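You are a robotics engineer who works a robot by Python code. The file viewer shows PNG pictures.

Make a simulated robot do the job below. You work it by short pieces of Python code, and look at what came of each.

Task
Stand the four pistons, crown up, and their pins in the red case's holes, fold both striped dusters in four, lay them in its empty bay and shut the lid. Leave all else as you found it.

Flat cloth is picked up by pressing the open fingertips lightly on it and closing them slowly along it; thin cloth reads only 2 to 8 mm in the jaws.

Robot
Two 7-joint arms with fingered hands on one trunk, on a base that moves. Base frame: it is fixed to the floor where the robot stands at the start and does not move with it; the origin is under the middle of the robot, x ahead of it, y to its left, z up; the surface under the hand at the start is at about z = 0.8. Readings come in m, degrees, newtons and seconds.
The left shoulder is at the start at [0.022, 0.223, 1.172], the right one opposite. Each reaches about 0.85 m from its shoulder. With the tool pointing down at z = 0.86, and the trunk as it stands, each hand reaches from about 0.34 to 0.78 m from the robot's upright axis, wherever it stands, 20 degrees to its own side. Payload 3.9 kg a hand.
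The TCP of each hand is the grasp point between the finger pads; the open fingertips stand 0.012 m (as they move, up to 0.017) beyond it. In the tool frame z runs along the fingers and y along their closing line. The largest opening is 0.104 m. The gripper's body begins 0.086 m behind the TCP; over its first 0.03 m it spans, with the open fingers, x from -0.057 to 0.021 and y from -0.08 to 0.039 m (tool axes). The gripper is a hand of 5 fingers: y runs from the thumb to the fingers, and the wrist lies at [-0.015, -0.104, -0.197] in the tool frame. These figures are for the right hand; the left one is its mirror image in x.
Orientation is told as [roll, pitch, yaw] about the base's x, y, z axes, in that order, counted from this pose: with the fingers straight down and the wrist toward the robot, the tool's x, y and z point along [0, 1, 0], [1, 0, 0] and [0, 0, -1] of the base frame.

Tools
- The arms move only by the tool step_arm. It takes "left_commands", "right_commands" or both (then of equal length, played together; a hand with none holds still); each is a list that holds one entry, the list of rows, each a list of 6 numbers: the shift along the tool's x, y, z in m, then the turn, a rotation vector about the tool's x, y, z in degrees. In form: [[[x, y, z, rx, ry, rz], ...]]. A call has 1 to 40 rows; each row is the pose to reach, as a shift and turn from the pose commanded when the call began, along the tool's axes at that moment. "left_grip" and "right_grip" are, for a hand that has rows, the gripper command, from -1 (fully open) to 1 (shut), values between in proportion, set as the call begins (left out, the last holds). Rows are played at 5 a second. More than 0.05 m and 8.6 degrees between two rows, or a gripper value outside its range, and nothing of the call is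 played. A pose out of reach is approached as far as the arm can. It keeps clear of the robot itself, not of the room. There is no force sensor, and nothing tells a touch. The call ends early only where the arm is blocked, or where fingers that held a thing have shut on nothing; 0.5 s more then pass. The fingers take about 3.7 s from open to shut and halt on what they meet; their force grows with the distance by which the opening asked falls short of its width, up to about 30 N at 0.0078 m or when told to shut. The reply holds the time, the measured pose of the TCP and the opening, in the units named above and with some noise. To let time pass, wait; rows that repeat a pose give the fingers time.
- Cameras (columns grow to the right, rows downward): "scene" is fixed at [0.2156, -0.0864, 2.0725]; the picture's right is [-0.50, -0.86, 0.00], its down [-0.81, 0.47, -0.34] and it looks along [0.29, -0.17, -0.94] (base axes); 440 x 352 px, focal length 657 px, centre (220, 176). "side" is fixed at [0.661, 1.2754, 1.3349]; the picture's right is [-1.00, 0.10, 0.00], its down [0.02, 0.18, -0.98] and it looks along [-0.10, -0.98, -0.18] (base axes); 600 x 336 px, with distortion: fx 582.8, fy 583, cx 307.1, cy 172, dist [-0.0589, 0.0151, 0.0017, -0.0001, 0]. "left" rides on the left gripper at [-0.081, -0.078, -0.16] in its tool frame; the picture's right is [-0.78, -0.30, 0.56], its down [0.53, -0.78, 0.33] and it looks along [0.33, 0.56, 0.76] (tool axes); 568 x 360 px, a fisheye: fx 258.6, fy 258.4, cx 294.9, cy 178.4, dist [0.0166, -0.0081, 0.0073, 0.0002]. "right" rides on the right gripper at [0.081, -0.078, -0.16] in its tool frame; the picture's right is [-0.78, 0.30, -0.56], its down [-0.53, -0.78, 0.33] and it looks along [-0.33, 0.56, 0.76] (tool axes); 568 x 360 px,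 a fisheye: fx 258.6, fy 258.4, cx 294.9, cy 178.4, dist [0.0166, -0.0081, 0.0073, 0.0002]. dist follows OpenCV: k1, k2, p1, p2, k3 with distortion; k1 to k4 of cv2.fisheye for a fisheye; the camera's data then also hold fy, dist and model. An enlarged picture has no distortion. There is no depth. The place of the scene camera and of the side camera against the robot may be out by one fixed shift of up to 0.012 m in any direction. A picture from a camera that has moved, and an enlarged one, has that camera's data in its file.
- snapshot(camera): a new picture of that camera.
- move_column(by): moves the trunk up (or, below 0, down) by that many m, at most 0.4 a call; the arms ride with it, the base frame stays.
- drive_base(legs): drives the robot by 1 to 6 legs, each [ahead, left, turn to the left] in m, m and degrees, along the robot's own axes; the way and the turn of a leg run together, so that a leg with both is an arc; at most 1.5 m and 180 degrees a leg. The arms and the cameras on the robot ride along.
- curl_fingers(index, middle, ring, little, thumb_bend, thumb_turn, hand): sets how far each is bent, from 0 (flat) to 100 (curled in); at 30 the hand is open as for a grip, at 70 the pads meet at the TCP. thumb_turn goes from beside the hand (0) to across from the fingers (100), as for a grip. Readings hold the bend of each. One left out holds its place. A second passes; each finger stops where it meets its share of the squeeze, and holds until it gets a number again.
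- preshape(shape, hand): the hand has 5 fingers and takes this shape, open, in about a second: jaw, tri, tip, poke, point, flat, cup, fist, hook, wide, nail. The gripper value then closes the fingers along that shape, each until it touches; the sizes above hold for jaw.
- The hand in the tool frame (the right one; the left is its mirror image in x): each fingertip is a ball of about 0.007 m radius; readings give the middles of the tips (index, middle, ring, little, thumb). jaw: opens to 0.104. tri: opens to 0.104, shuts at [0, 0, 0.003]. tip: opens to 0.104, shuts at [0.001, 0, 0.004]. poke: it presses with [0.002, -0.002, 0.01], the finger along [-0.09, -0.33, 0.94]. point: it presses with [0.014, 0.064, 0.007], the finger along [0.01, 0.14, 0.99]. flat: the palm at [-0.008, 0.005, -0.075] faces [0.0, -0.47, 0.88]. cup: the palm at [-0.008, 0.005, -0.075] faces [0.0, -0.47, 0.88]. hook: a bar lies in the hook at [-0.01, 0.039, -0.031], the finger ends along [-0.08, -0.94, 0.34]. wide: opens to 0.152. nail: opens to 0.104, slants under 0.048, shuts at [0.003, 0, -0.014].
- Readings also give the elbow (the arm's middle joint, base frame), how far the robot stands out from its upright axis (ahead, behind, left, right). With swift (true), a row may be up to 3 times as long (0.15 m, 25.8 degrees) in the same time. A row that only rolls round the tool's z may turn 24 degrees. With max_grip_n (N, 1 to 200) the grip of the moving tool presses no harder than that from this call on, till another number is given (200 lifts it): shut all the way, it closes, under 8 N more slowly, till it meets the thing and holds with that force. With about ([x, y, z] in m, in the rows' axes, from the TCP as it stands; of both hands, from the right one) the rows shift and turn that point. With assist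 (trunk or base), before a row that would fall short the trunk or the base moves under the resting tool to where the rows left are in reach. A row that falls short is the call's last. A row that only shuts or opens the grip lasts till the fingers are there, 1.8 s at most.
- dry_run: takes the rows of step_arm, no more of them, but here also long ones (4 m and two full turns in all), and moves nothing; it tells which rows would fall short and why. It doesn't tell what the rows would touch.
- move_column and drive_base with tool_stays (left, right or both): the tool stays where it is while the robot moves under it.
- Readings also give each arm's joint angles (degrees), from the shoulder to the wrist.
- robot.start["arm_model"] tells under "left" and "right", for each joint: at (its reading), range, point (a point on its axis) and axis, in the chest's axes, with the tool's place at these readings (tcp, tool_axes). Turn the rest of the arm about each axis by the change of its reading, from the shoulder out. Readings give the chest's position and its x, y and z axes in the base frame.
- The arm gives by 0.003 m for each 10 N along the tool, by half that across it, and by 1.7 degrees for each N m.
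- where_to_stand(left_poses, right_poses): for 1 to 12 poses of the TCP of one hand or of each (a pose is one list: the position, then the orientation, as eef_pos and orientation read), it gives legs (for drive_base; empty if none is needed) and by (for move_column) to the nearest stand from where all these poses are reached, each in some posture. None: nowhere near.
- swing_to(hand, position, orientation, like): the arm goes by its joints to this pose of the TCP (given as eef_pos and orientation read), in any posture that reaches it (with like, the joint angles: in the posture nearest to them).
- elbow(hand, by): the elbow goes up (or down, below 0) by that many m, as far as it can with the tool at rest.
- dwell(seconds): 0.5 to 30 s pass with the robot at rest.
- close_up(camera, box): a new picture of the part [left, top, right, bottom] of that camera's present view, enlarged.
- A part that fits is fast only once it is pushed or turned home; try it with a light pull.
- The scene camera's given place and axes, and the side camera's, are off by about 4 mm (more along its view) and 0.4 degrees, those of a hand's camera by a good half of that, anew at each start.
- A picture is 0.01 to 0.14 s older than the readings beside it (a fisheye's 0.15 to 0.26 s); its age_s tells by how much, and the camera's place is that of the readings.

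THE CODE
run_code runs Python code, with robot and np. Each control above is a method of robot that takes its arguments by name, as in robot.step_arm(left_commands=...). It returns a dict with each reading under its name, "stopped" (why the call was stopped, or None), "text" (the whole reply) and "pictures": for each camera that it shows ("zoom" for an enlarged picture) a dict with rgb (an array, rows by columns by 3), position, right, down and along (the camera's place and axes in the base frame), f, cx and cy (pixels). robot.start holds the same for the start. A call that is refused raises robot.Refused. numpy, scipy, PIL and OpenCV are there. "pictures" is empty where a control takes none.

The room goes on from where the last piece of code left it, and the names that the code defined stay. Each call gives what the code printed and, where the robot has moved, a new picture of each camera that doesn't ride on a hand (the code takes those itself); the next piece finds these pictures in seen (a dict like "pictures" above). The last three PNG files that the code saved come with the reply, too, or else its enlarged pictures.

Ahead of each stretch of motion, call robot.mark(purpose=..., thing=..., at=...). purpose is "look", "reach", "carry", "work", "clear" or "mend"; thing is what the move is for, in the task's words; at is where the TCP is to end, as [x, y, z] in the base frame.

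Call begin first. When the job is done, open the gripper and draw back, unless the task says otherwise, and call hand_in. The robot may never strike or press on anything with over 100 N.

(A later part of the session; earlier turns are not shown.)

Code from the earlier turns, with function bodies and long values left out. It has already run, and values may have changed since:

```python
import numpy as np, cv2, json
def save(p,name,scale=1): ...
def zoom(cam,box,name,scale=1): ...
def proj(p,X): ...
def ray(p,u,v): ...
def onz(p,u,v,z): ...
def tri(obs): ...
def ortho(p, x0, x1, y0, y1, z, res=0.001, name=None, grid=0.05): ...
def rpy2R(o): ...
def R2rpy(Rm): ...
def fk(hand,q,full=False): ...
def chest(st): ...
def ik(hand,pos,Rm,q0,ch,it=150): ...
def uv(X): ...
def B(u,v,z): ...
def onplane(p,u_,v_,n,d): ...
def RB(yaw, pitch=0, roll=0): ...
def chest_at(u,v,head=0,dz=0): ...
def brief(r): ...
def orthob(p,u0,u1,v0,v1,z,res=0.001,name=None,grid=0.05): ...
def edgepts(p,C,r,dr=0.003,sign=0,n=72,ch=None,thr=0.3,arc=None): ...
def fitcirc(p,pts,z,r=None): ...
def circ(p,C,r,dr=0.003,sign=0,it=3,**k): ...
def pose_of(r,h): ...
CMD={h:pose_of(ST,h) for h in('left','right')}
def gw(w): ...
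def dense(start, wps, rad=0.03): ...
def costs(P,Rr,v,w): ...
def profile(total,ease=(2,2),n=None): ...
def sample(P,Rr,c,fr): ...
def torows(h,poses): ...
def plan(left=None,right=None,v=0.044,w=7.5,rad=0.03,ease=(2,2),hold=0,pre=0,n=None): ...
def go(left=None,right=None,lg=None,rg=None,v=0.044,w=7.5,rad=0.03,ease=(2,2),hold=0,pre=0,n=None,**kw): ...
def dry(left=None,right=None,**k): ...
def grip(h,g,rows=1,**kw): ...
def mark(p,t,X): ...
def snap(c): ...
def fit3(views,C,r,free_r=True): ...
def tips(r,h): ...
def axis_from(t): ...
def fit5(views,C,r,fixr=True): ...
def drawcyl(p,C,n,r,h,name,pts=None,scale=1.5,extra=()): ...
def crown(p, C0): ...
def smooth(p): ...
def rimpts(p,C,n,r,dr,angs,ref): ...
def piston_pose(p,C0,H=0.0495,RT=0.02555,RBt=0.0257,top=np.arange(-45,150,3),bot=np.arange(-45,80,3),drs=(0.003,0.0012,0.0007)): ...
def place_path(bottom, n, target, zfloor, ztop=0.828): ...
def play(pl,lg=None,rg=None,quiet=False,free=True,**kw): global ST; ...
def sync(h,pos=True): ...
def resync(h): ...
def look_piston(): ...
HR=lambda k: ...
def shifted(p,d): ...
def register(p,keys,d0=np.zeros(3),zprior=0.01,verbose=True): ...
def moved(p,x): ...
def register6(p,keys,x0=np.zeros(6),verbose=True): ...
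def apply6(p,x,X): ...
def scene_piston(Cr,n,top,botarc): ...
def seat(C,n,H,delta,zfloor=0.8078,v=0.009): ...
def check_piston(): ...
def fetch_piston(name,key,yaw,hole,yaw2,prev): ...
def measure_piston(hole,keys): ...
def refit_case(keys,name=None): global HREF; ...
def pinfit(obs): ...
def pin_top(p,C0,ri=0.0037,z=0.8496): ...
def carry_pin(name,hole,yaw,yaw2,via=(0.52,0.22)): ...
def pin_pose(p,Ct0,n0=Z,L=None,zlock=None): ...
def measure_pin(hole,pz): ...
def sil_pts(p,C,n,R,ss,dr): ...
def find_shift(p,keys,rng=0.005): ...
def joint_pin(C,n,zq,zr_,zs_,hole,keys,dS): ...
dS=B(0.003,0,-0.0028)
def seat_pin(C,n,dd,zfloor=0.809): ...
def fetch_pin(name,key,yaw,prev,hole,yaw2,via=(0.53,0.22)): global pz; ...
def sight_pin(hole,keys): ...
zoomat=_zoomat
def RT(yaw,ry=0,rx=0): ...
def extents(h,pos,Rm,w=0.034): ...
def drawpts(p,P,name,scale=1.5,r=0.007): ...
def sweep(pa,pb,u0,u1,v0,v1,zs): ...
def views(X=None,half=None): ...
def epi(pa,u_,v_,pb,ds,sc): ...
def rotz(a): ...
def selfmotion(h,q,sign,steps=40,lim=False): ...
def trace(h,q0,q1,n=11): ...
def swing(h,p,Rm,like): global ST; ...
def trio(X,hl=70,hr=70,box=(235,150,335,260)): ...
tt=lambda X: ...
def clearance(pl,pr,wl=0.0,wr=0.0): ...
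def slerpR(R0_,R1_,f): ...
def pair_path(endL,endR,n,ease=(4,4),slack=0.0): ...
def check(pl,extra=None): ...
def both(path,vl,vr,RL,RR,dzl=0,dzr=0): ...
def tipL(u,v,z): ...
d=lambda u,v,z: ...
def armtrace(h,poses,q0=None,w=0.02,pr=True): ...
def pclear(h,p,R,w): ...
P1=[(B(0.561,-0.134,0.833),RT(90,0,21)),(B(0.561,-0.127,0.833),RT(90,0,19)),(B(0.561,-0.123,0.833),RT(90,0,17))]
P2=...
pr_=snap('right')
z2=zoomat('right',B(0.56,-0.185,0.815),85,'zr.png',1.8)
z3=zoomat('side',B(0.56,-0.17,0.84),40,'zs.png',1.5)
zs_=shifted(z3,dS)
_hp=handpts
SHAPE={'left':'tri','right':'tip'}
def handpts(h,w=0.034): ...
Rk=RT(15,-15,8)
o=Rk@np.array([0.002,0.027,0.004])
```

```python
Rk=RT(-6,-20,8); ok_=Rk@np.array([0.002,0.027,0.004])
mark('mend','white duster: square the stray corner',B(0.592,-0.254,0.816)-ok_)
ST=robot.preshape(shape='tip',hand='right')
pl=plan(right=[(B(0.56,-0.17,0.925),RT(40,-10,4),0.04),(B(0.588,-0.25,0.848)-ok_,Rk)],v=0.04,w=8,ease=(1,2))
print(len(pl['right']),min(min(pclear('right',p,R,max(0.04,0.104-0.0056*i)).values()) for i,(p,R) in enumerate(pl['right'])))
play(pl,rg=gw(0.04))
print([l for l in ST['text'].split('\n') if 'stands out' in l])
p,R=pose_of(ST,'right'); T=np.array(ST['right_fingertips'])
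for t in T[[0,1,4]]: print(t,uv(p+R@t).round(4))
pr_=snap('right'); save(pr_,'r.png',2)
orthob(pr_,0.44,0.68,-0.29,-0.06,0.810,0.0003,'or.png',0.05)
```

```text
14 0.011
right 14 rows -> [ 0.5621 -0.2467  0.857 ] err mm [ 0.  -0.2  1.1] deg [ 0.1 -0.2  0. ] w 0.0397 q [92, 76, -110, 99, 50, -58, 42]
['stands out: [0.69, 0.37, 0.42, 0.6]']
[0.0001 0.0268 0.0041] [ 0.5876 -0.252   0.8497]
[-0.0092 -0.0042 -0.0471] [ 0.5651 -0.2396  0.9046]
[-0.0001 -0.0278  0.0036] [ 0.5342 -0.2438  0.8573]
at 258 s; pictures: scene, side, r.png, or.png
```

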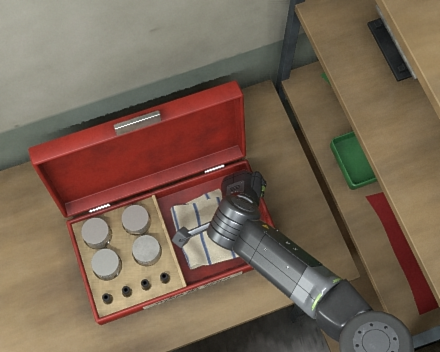

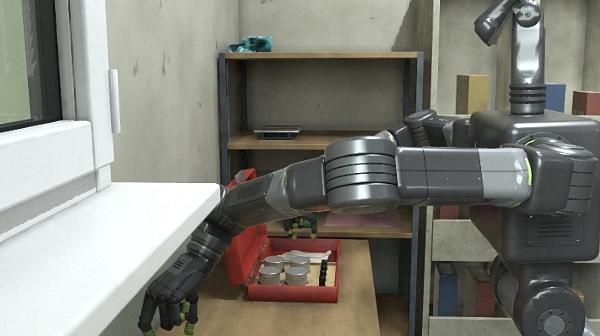

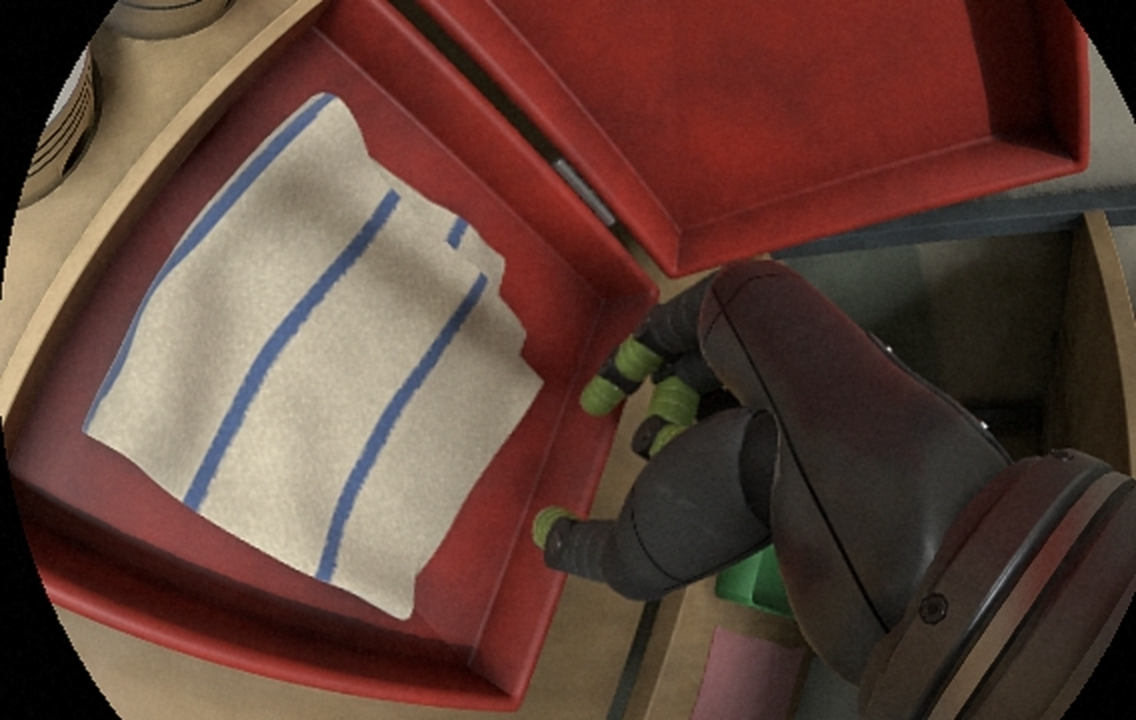

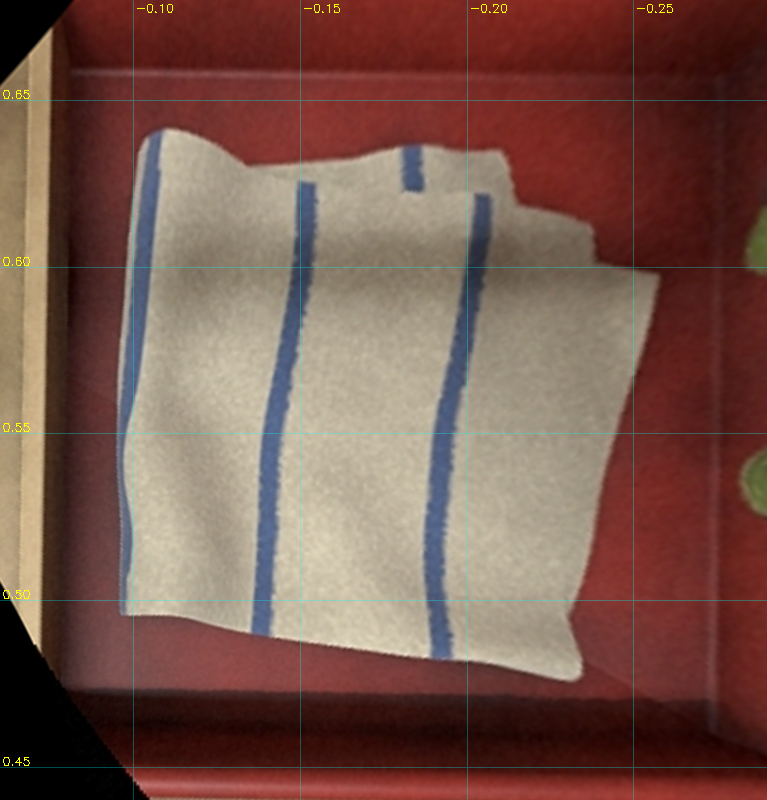

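```python
ok_=Rk@np.array([0.0001,0.0268,0.0041])
t0=B(0.589,-0.2495,0.8135)
play({'right':[(B(0.5885,-0.2505,0.838)-ok_,Rk),(B(0.589,-0.25,0.824)-ok_,Rk),(B(0.589,-0.2495,0.817)-ok_,Rk),(t0-ok_,Rk)]},free=False)
p,R=pose_of(ST,'right'); T=np.array(ST['right_fingertips'])
for t in T[[0,4]]: print(t,uv(p+R@t).round(4))
z2=zoomat('right',B(0.59,-0.24,0.812),55,'zr.png',1.5)
```

```text
right 4 rows -> [ 0.564  -0.244   0.8235] err mm [0.5 0.2 2.6] deg [ 0.1 -0.4  0. ] w 0.0397 q [88, 73, -111, 97, 47, -54, 46]
[0.0001 0.0268 0.0041] [ 0.5896 -0.2492  0.8163]
[-0.0001 -0.0278  0.0036] [ 0.5361 -0.2411  0.8237]
at 259 s; pictures: scene, side, zr.png
```

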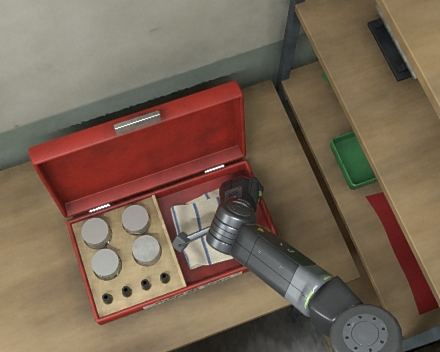

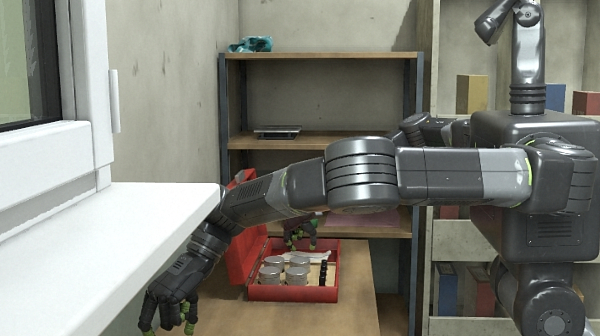

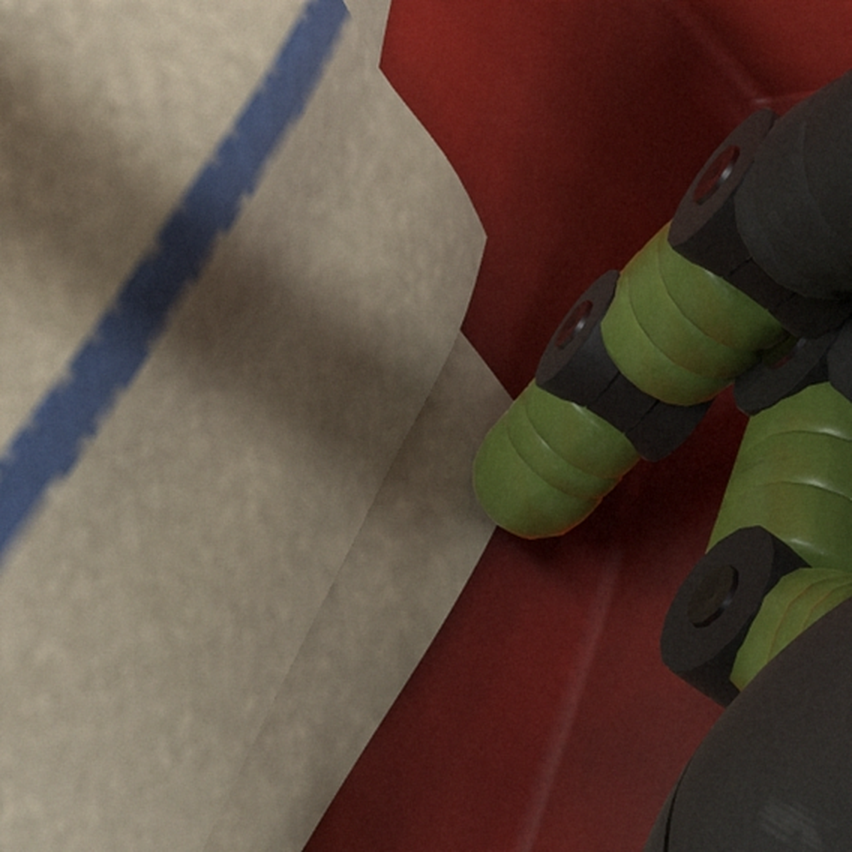

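```python
t1=B(0.615,-0.2265,0.8135)
go(right=[(t1-ok_,Rk)],v=0.007,ease=(1,1),free=False)
pr_=snap('right'); save(pr_,'r.png',2)
orthob(pr_,0.44,0.68,-0.29,-0.06,0.810,0.0003,'or.png',0.05)
z3=zoomat('side',B(0.56,-0.17,0.84),40,'zs.png',1.5)
```

```text
right 6 rows -> [ 0.5892 -0.2223  0.8236] err mm [-0.2 -1.   2.7] deg [-0.  -0.3 -0.2] w 0.0401 q [87, 68, -109, 94, 47, -56, 47]
at 261 s; pictures: scene, side, r.png, or.png, zs.png
```

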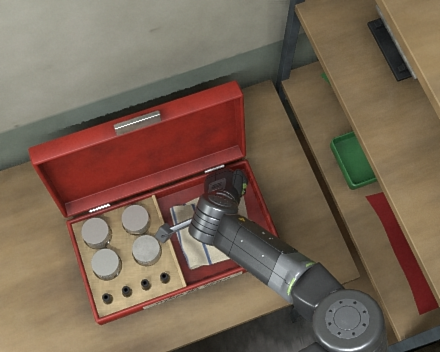

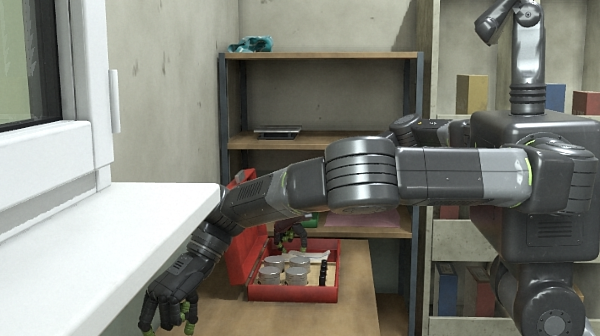

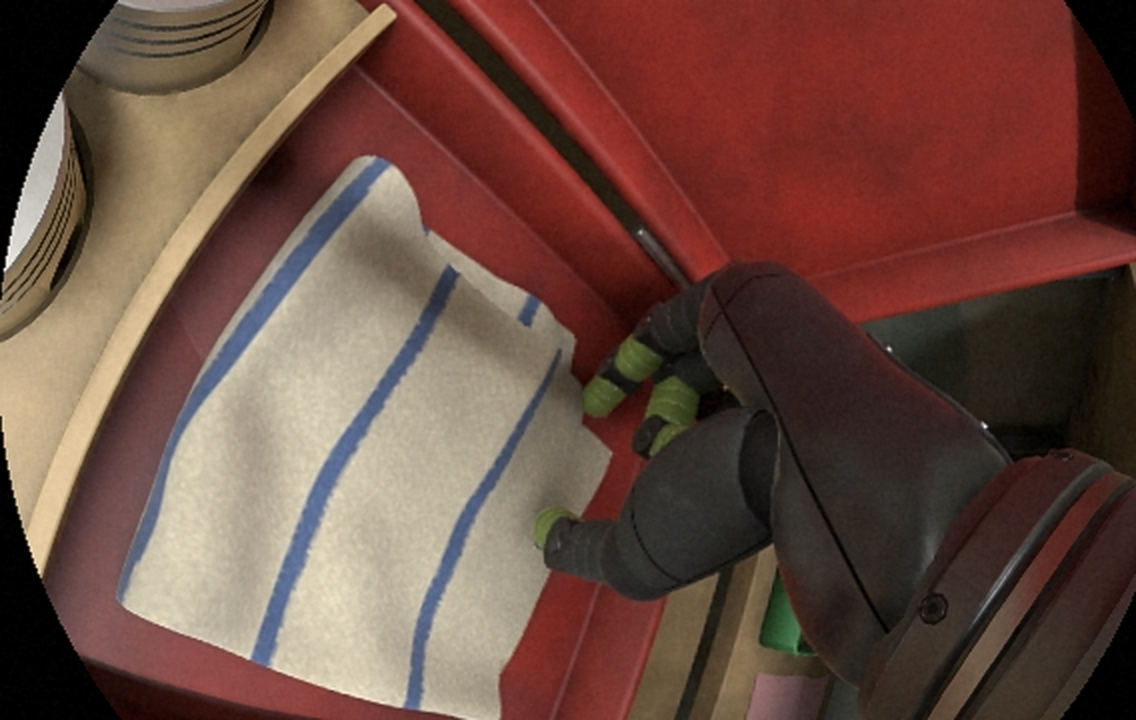

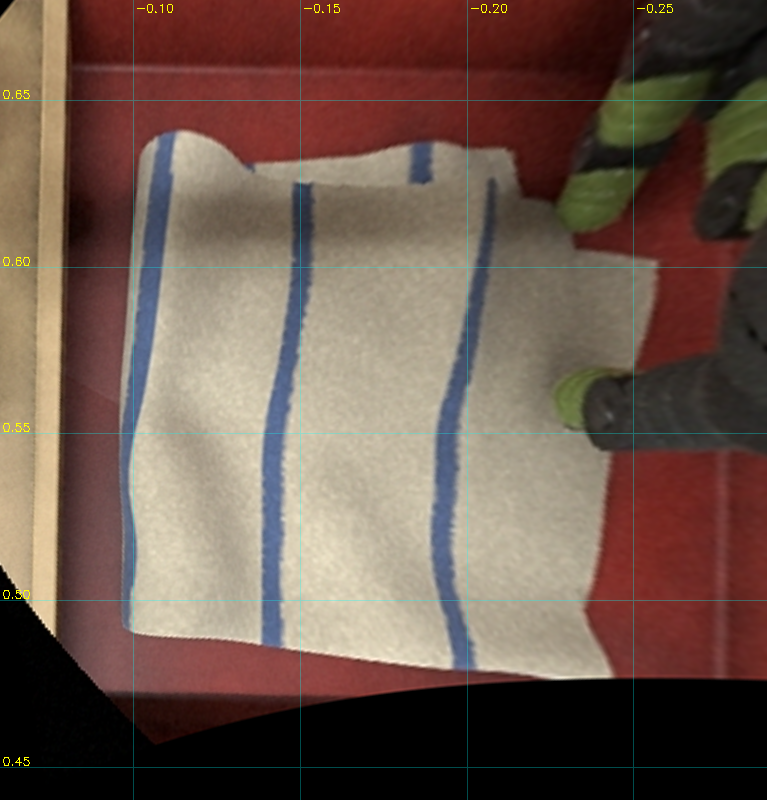

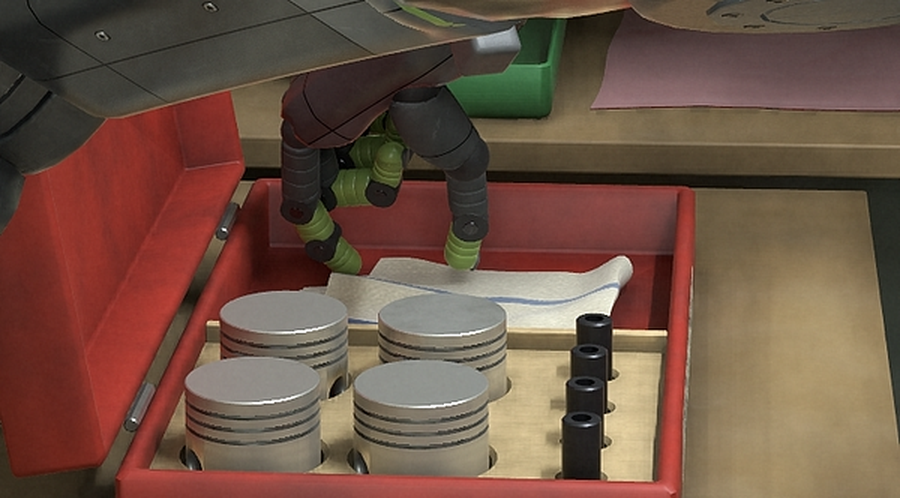

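```python
Rk2=RT(-6,-20,-8); ot=Rk2@np.array([-0.0005,-0.0075,0.0039])
a0=B(0.584,-0.2445,0.8132)
for t in [a0,B(0.612,-0.222,0.8132)]: print(pclear('right',t-ot,Rk2,0.0))
cur=CMD['right'][0]
pl=plan(right=[(cur+B(0,-0.002,0.016)-B(0,0,0),Rk,0.008),(B(0.584,-0.2445,0.836)-ot,Rk2,0.008),(B(0.584,-0.2445,0.822)-ot,Rk2)],v=0.012,w=5,ease=(1,1),n=8)
print(len(pl['right']))
play(pl,rg=1,free=False,max_grip_n=10)
p,R=pose_of(ST,'right'); T=np.array(ST['right_fingertips'])
for t in T[[0,4]]: print(t,uv(p+R@t).round(4))
z2=zoomat('right',B(0.59,-0.24,0.812),55,'zr.png',1.5)
orthob(z2,0.53,0.66,-0.28,-0.19,0.809,0.0002,'or.png',0.01)
```

```text
{'div': 0.0828, 'pist': 0.0703, 'rwall': 0.0105, 'floor': -0.0009, 'lid': 0.0348, 'front': 0.0684}
{'div': 0.0794, 'pist': 0.0572, 'rwall': 0.0253, 'floor': -0.0009, 'lid': 0.0068, 'front': 0.091}
8
right 8 rows -> [ 0.5909 -0.2432  0.8279] err mm [-0.2 -0.1  1.5] deg [-0.3 -0.  -0.3] w 0.0 q [83, 76, -110, 100, 23, -44, 62]
[0.0011 0.0047 0.0046] [ 0.5961 -0.2441  0.8239]
[-0.0001 -0.0077  0.0026] [ 0.5835 -0.2437  0.8245]
at 263 s; pictures: scene, side, zr.png, or.png
```

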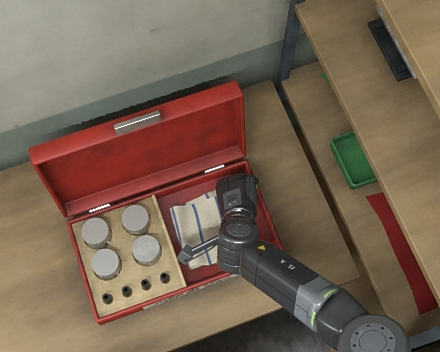

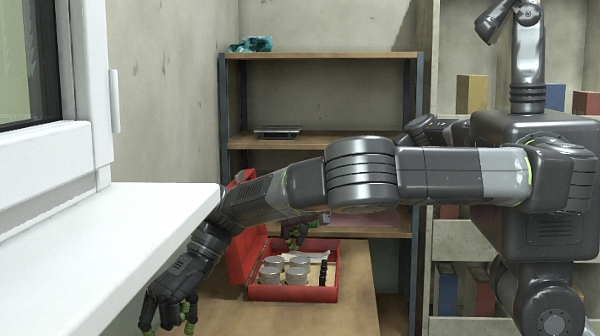

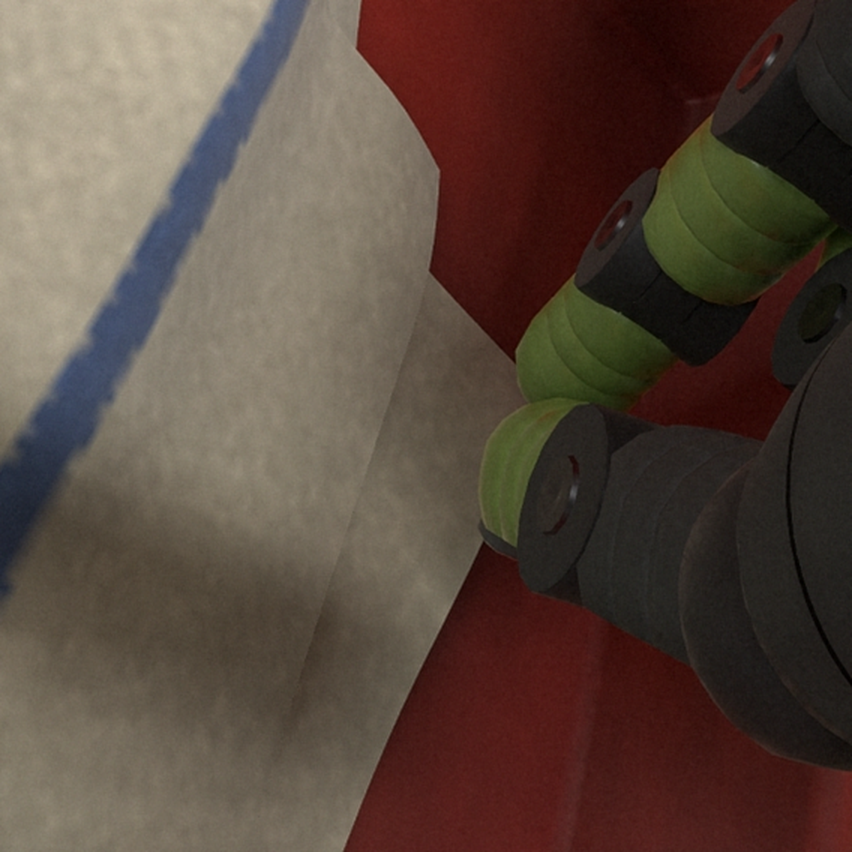

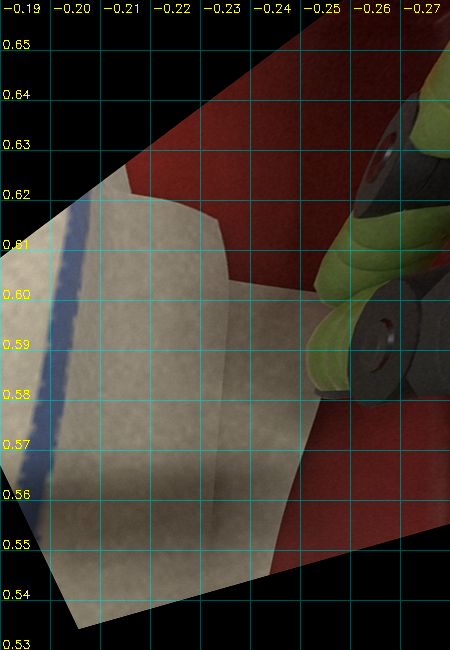

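```python
a0=B(0.578,-0.2425,0.8122); a1=B(0.605,-0.2215,0.8122)
rows=[(B(0.579,-0.243,0.817)-ot,Rk2),(a0-ot,Rk2),(a0-ot,Rk2)]+[(a0+(a1-a0)*f-ot,Rk2) for f in (0.08,0.25,0.45,0.65,0.87,1.0)]
play({'right':rows},free=False)
pr_=snap('right'); save(pr_,'r.png',2)
orthob(pr_,0.44,0.68,-0.29,-0.06,0.810,0.0003,'or.png',0.05)
z3=zoomat('side',B(0.56,-0.17,0.84),40,'zs.png',1.5)
```

```text
right 9 rows -> [ 0.6124 -0.2209  0.8198] err mm [ 0.3 -0.8  3.2] deg [-0.4  0.  -0.3] w 0.0 q [81, 71, -108, 97, 23, -46, 64]
at 265 s; pictures: scene, side, r.png, or.png, zs.png
```

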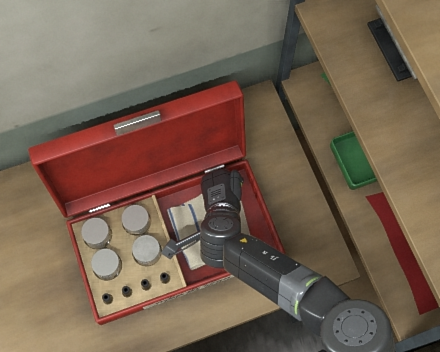

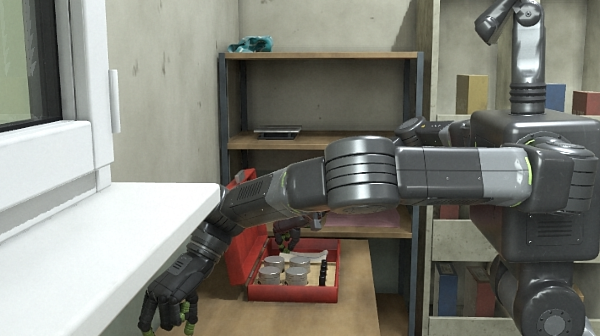

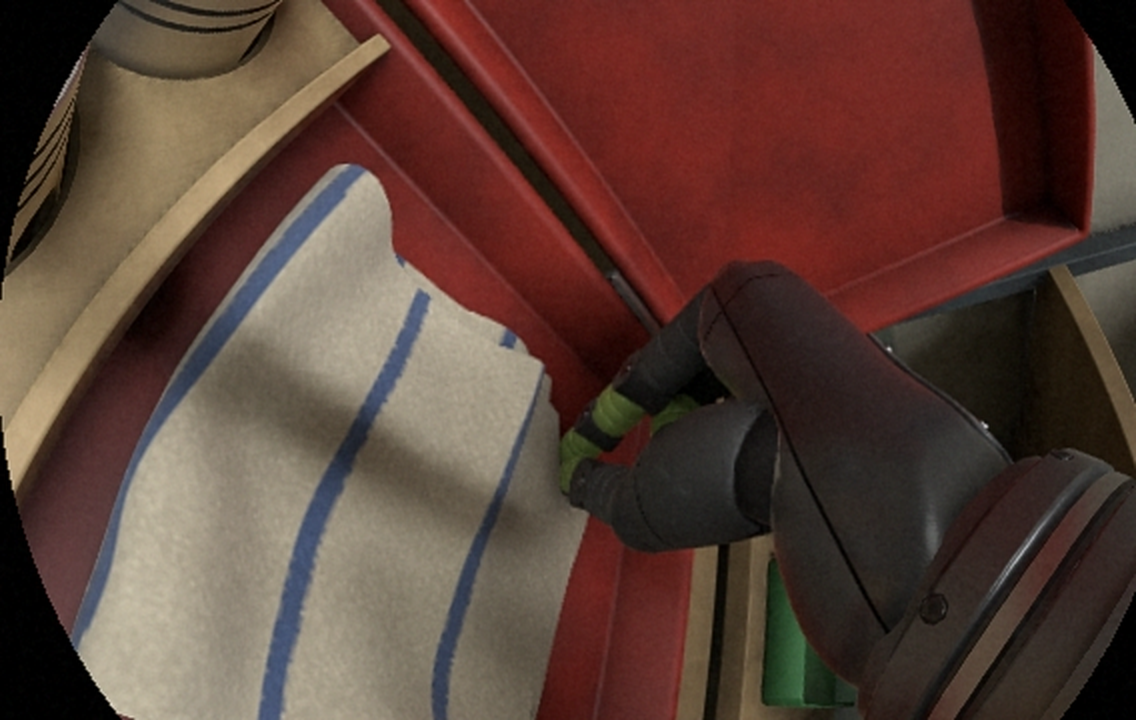

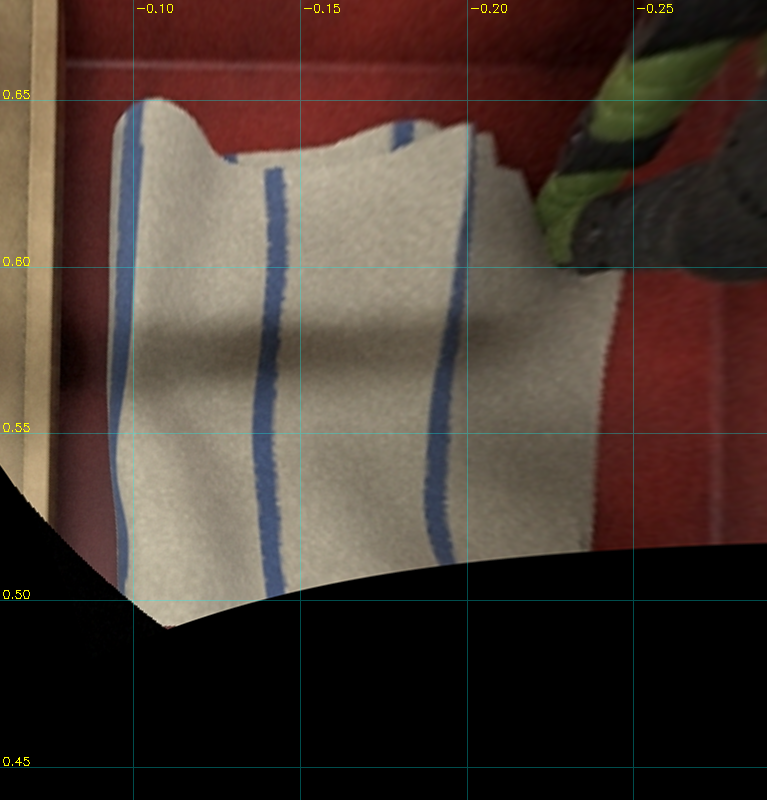

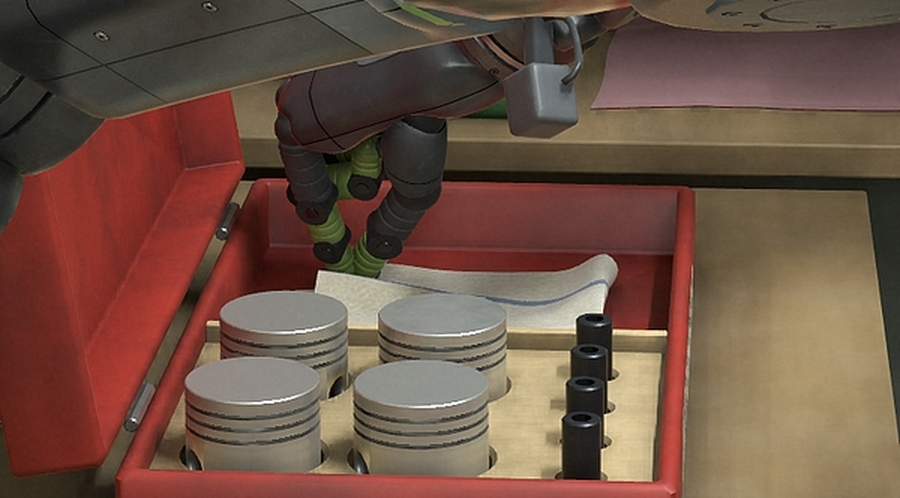

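```python
mark('clear','white duster',B(0.59,-0.21,0.88))
go(right=[(B(0.611,-0.224,0.845),Rk2,0.015),(B(0.595,-0.215,0.88),RT(-4,-12,-6))],v=0.025,ease=(1,1),free=False)
pr_=snap('right'); save(pr_,'r.png',2)
z2=zoomat('right',B(0.58,-0.18,0.812),120,'zr.png',1.5)
orthob(z2,0.44,0.68,-0.29,-0.06,0.810,0.0003,'or.png',0.05)
```

```text
right 4 rows -> [ 0.5947 -0.2148  0.8815] err mm [-0.3  0.2  1.5] deg [-0.1 -0.   0. ] w 0.0 q [88, 80, -105, 104, 43, -44, 48]
at 267 s; pictures: scene, side, r.png, zr.png, or.png
```

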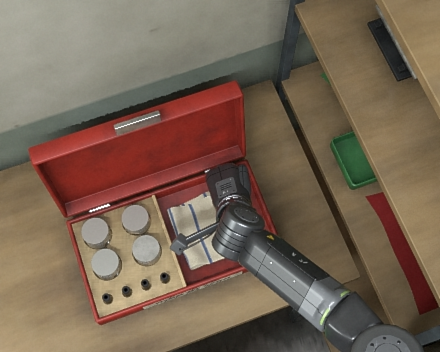

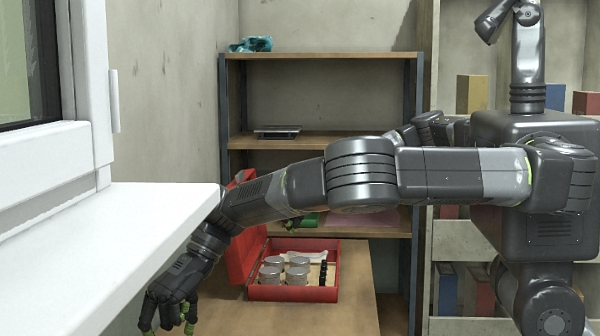

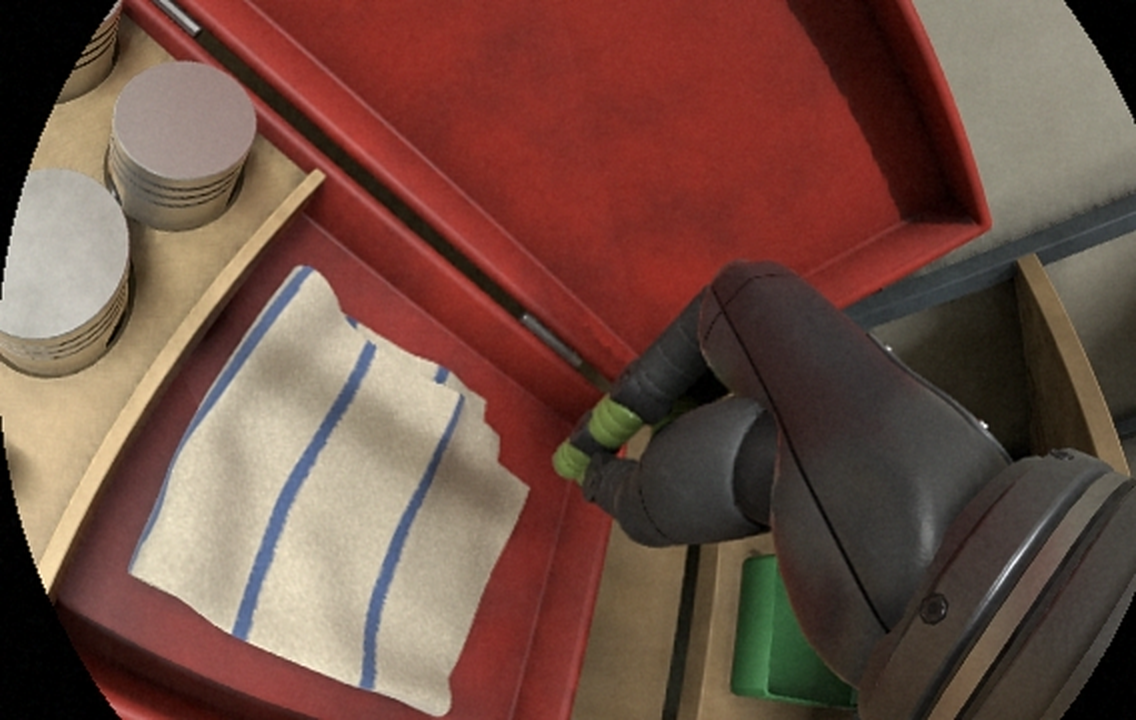

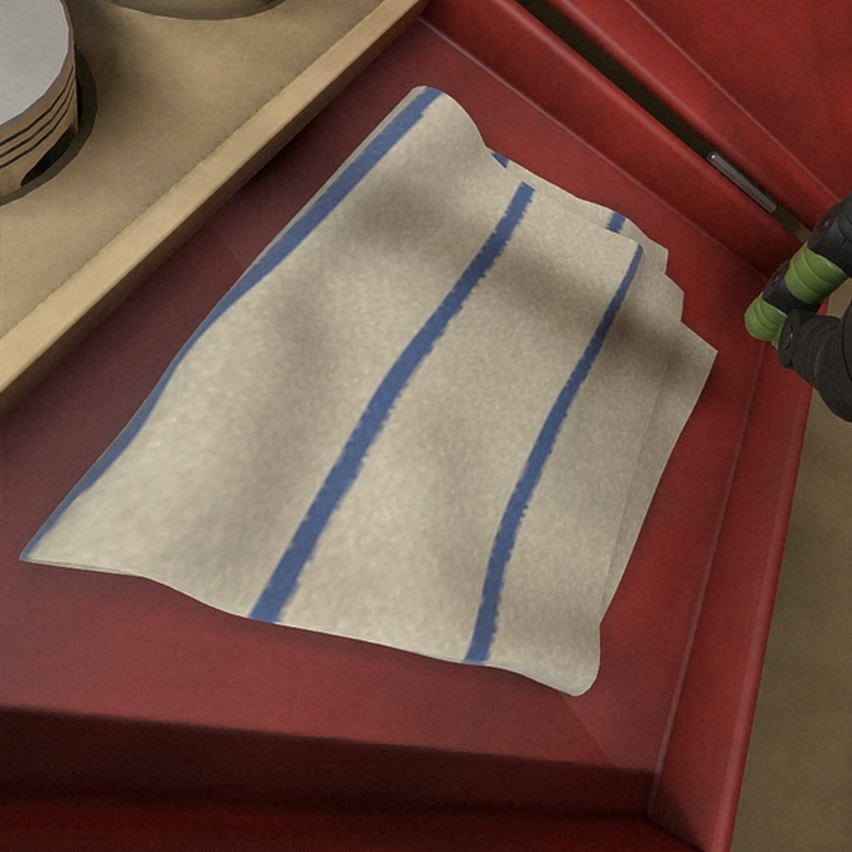

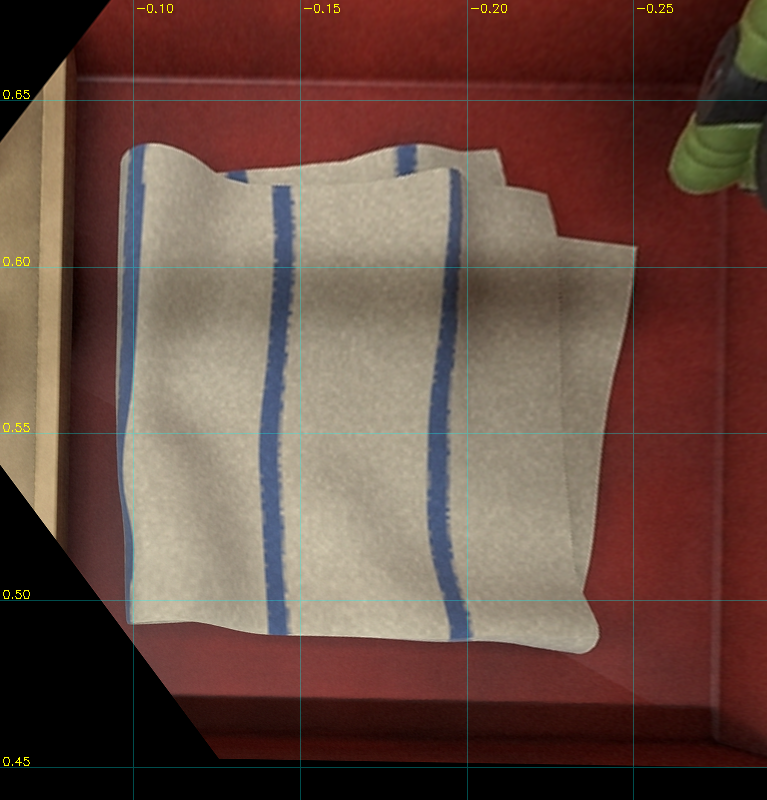

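```python
Rk3=RT(-4,-24,-8); ot=Rk3@np.array([-0.0001,-0.0077,0.0026])
a0=B(0.588,-0.2565,0.8128); a1=B(0.603,-0.2175,0.8128)
print(pclear('right',a0-ot,Rk3,0.0),pclear('right',a1-ot,Rk3,0.0))
mark('mend','white duster: square the stray corner',a1-ot)
rows=[(B(0.588,-0.226,0.870)-ot,slerpR(CMD['right'][1],Rk3,0.35)),(B(0.588,-0.243,0.852)-ot,slerpR(CMD['right'][1],Rk3,0.75)),(B(0.588,-0.253,0.833)-ot,Rk3),(B(0.588,-0.2565,0.819)-ot,Rk3),(a0-ot,Rk3)]+[(a0+(a1-a0)*f-ot,Rk3) for f in np.linspace(0.04,1,15)]
play({'right':rows},free=False)
pr_=snap('right'); 
z2=zoomat('right',B(0.60,-0.21,0.812),70,'zr.png',1.5)
orthob(pr_,0.44,0.68,-0.29,-0.06,0.810,0.0003,'or.png',0.05)
z3=zoomat('side',B(0.56,-0.17,0.84),40,'zs.png',1.5)
```

```text
{'div': 0.0749, 'pist': 0.0662, 'rwall': 0.0018, 'floor': -0.0025, 'lid': 0.0305, 'front': 0.0687} {'div': 0.0685, 'pist': 0.0452, 'rwall': 0.0315, 'floor': -0.0025, 'lid': 0.0155, 'front': 0.0751}
right 20 rows -> [ 0.6106 -0.2176  0.8191] err mm [ 0.2 -1.1  3. ] deg [-0.2 -0.1 -0.1] w 0.0 q [82, 70, -111, 99, 20, -48, 64]
at 274 s; pictures: scene, side, zr.png, or.png, zs.png
```

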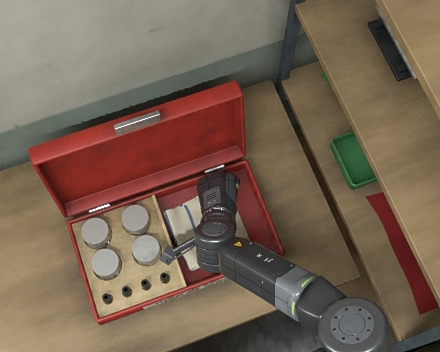

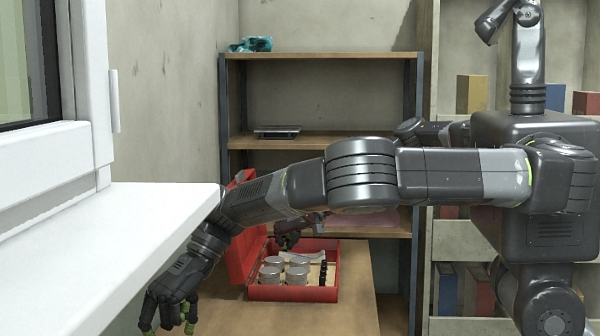

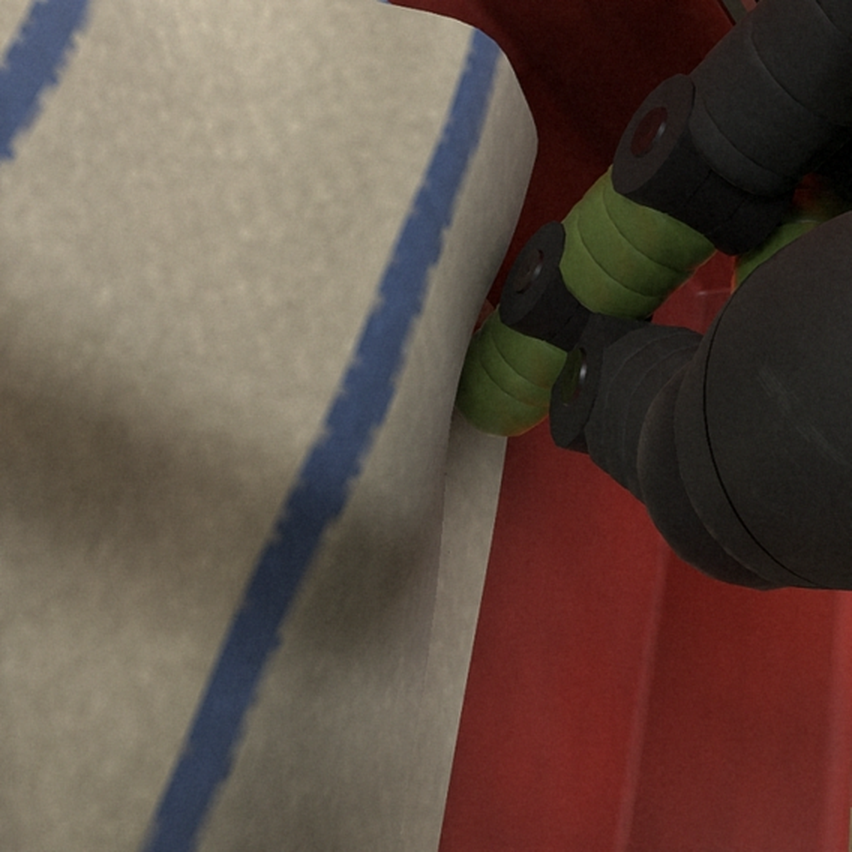

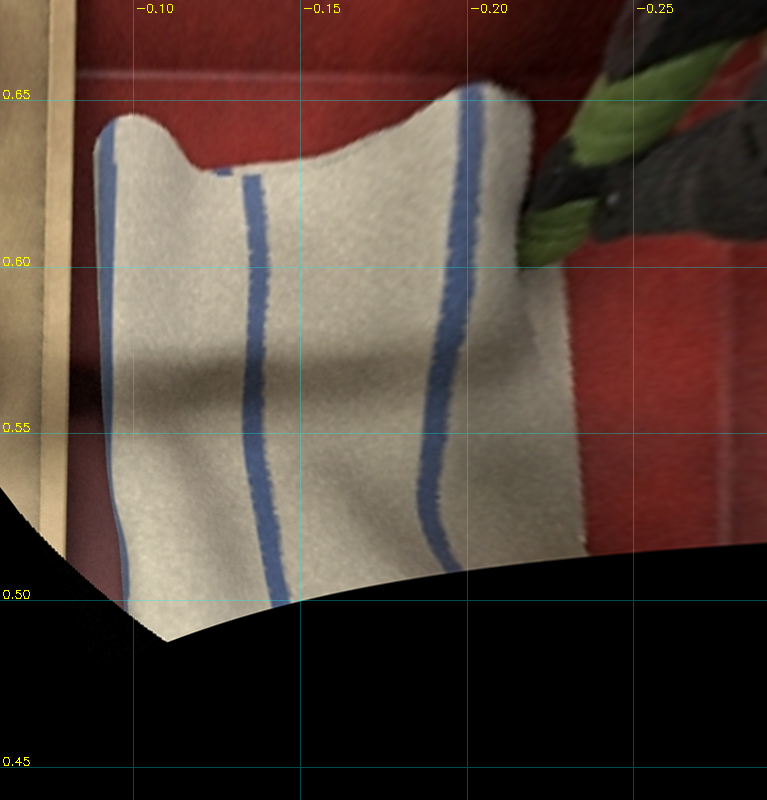

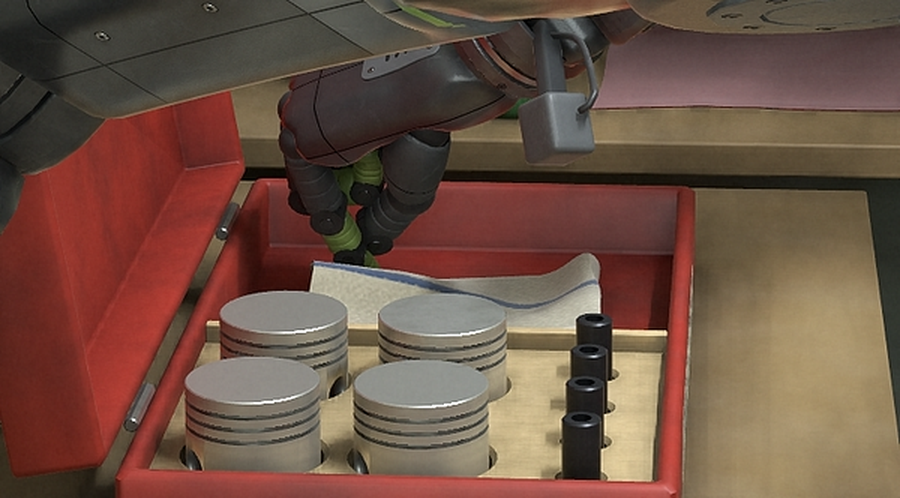

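```python
print(ST['right_fingertips'],ST['right_bend'])
mark('clear','white duster',B(0.59,-0.215,0.89))
go(right=[(B(0.610,-0.221,0.828),Rk3,0.005),(B(0.607,-0.232,0.85),Rk3,0.012),(B(0.59,-0.215,0.89),RT(-2,-12,-6))],v=0.022,ease=(2,1),free=False,rg=gw(0.04))
pr_=snap('right'); 
z2=zoomat('right',B(0.58,-0.18,0.812),120,'zr.png',1.5)
orthob(z2,0.44,0.68,-0.29,-0.06,0.810,0.0003,'or.png',0.05)
z3=zoomat('side',B(0.56,-0.17,0.84),40,'zs.png',1.5)
```

```text
[[0.0042, -0.0065, 0.0002], [-0.0086, -0.0022, -0.0576], [-0.0246, -0.0044, -0.0653], [-0.0372, -0.0063, -0.0697], [-0.0061, 0.0021, 0.0002]] [73.0, 100.0, 100.0, 100.0, 70.0, 100.0]
right 6 rows -> [ 0.5903 -0.2152  0.8909] err mm [ 0.3 -0.2  0.9] deg [-0.2 -0.1  0. ] w 0.041 q [91, 81, -106, 105, 45, -44, 44]
at 276 s; pictures: scene, side, zr.png, or.png, zs.png
```

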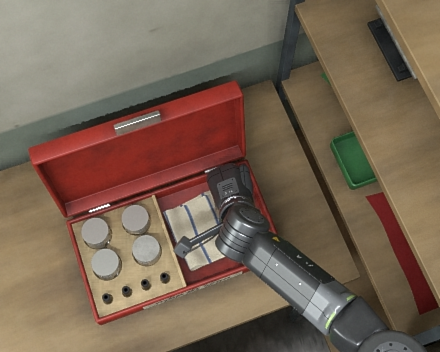

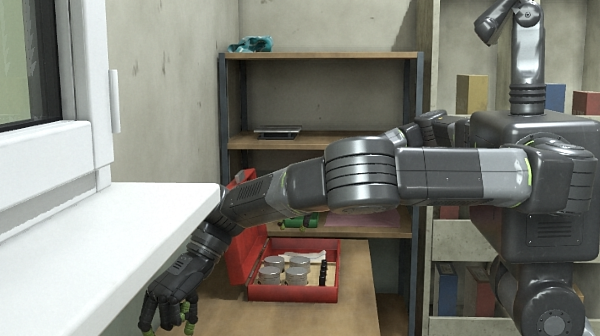

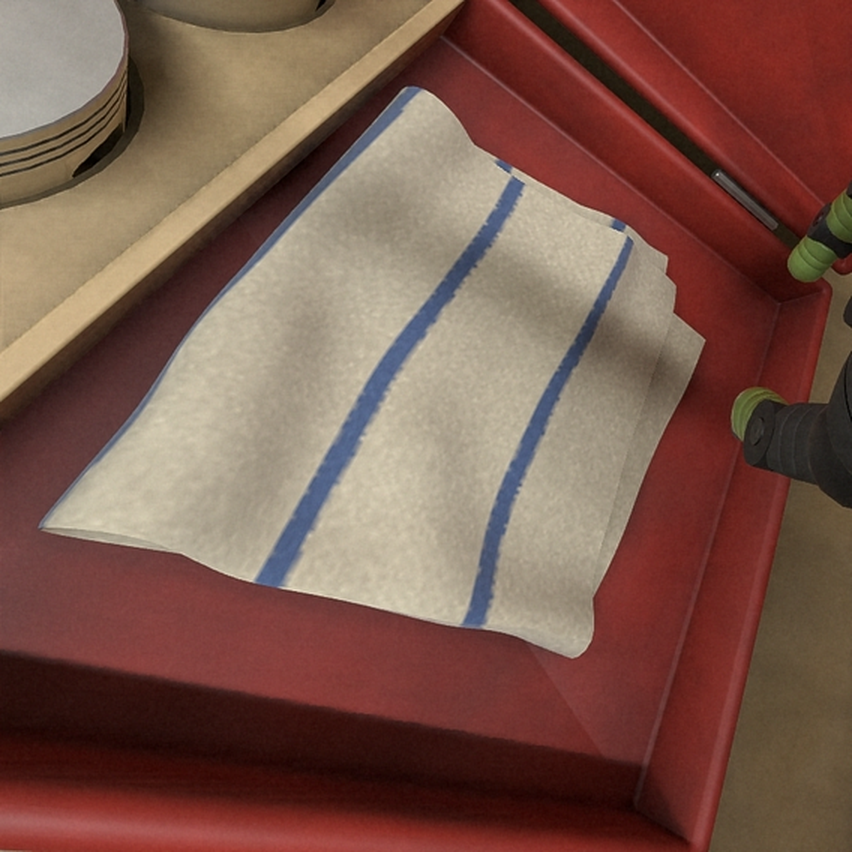

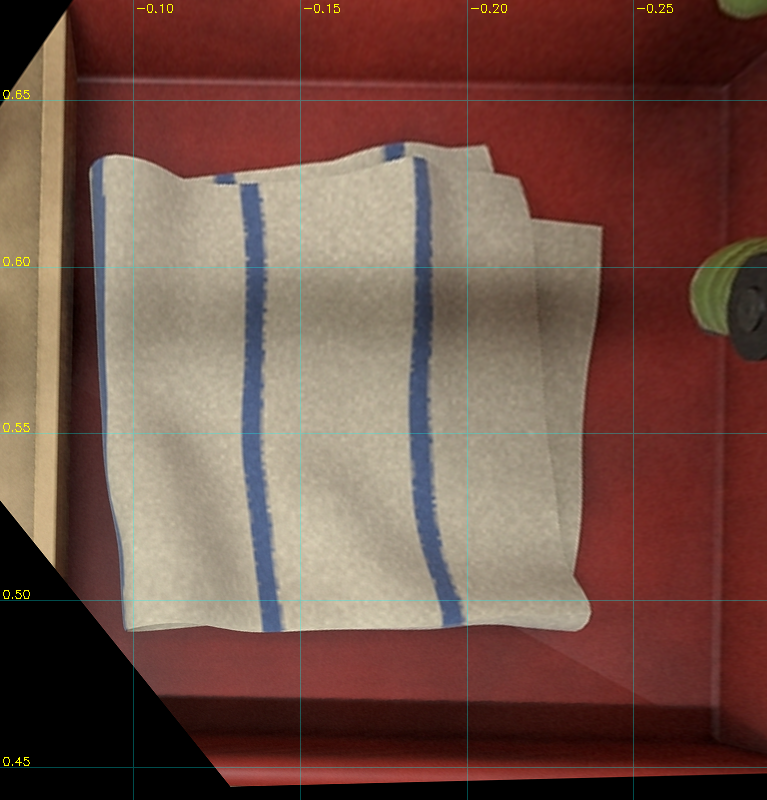

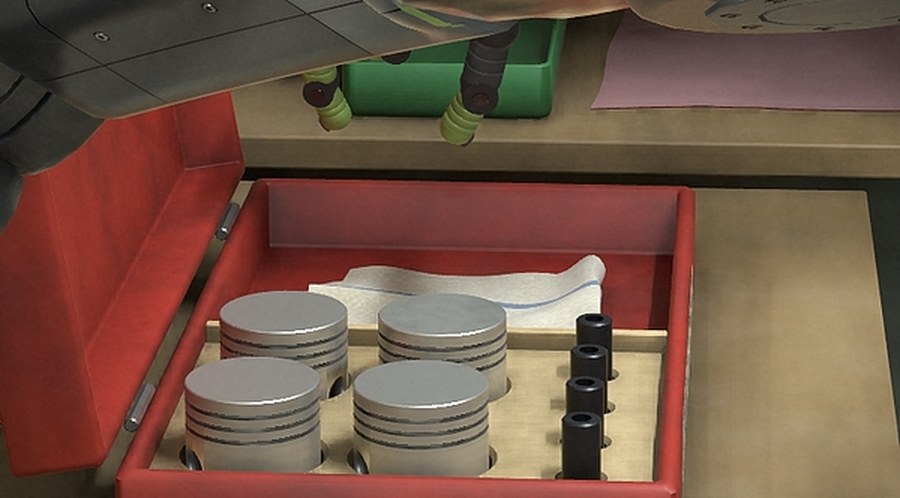

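```python
zy=zoomat('left',B(0.765,0.53,0.805),55,'zl.png',1.7)
orthob(zy,0.70,0.84,0.46,0.62,0.802,0.0002,'ol.png',0.02)
zy2=zoomat('right',B(0.765,0.55,0.805),30,'zr.png',1.5)
```

```text
at 276 s; pictures: zl.png, ol.png, zr.png
```

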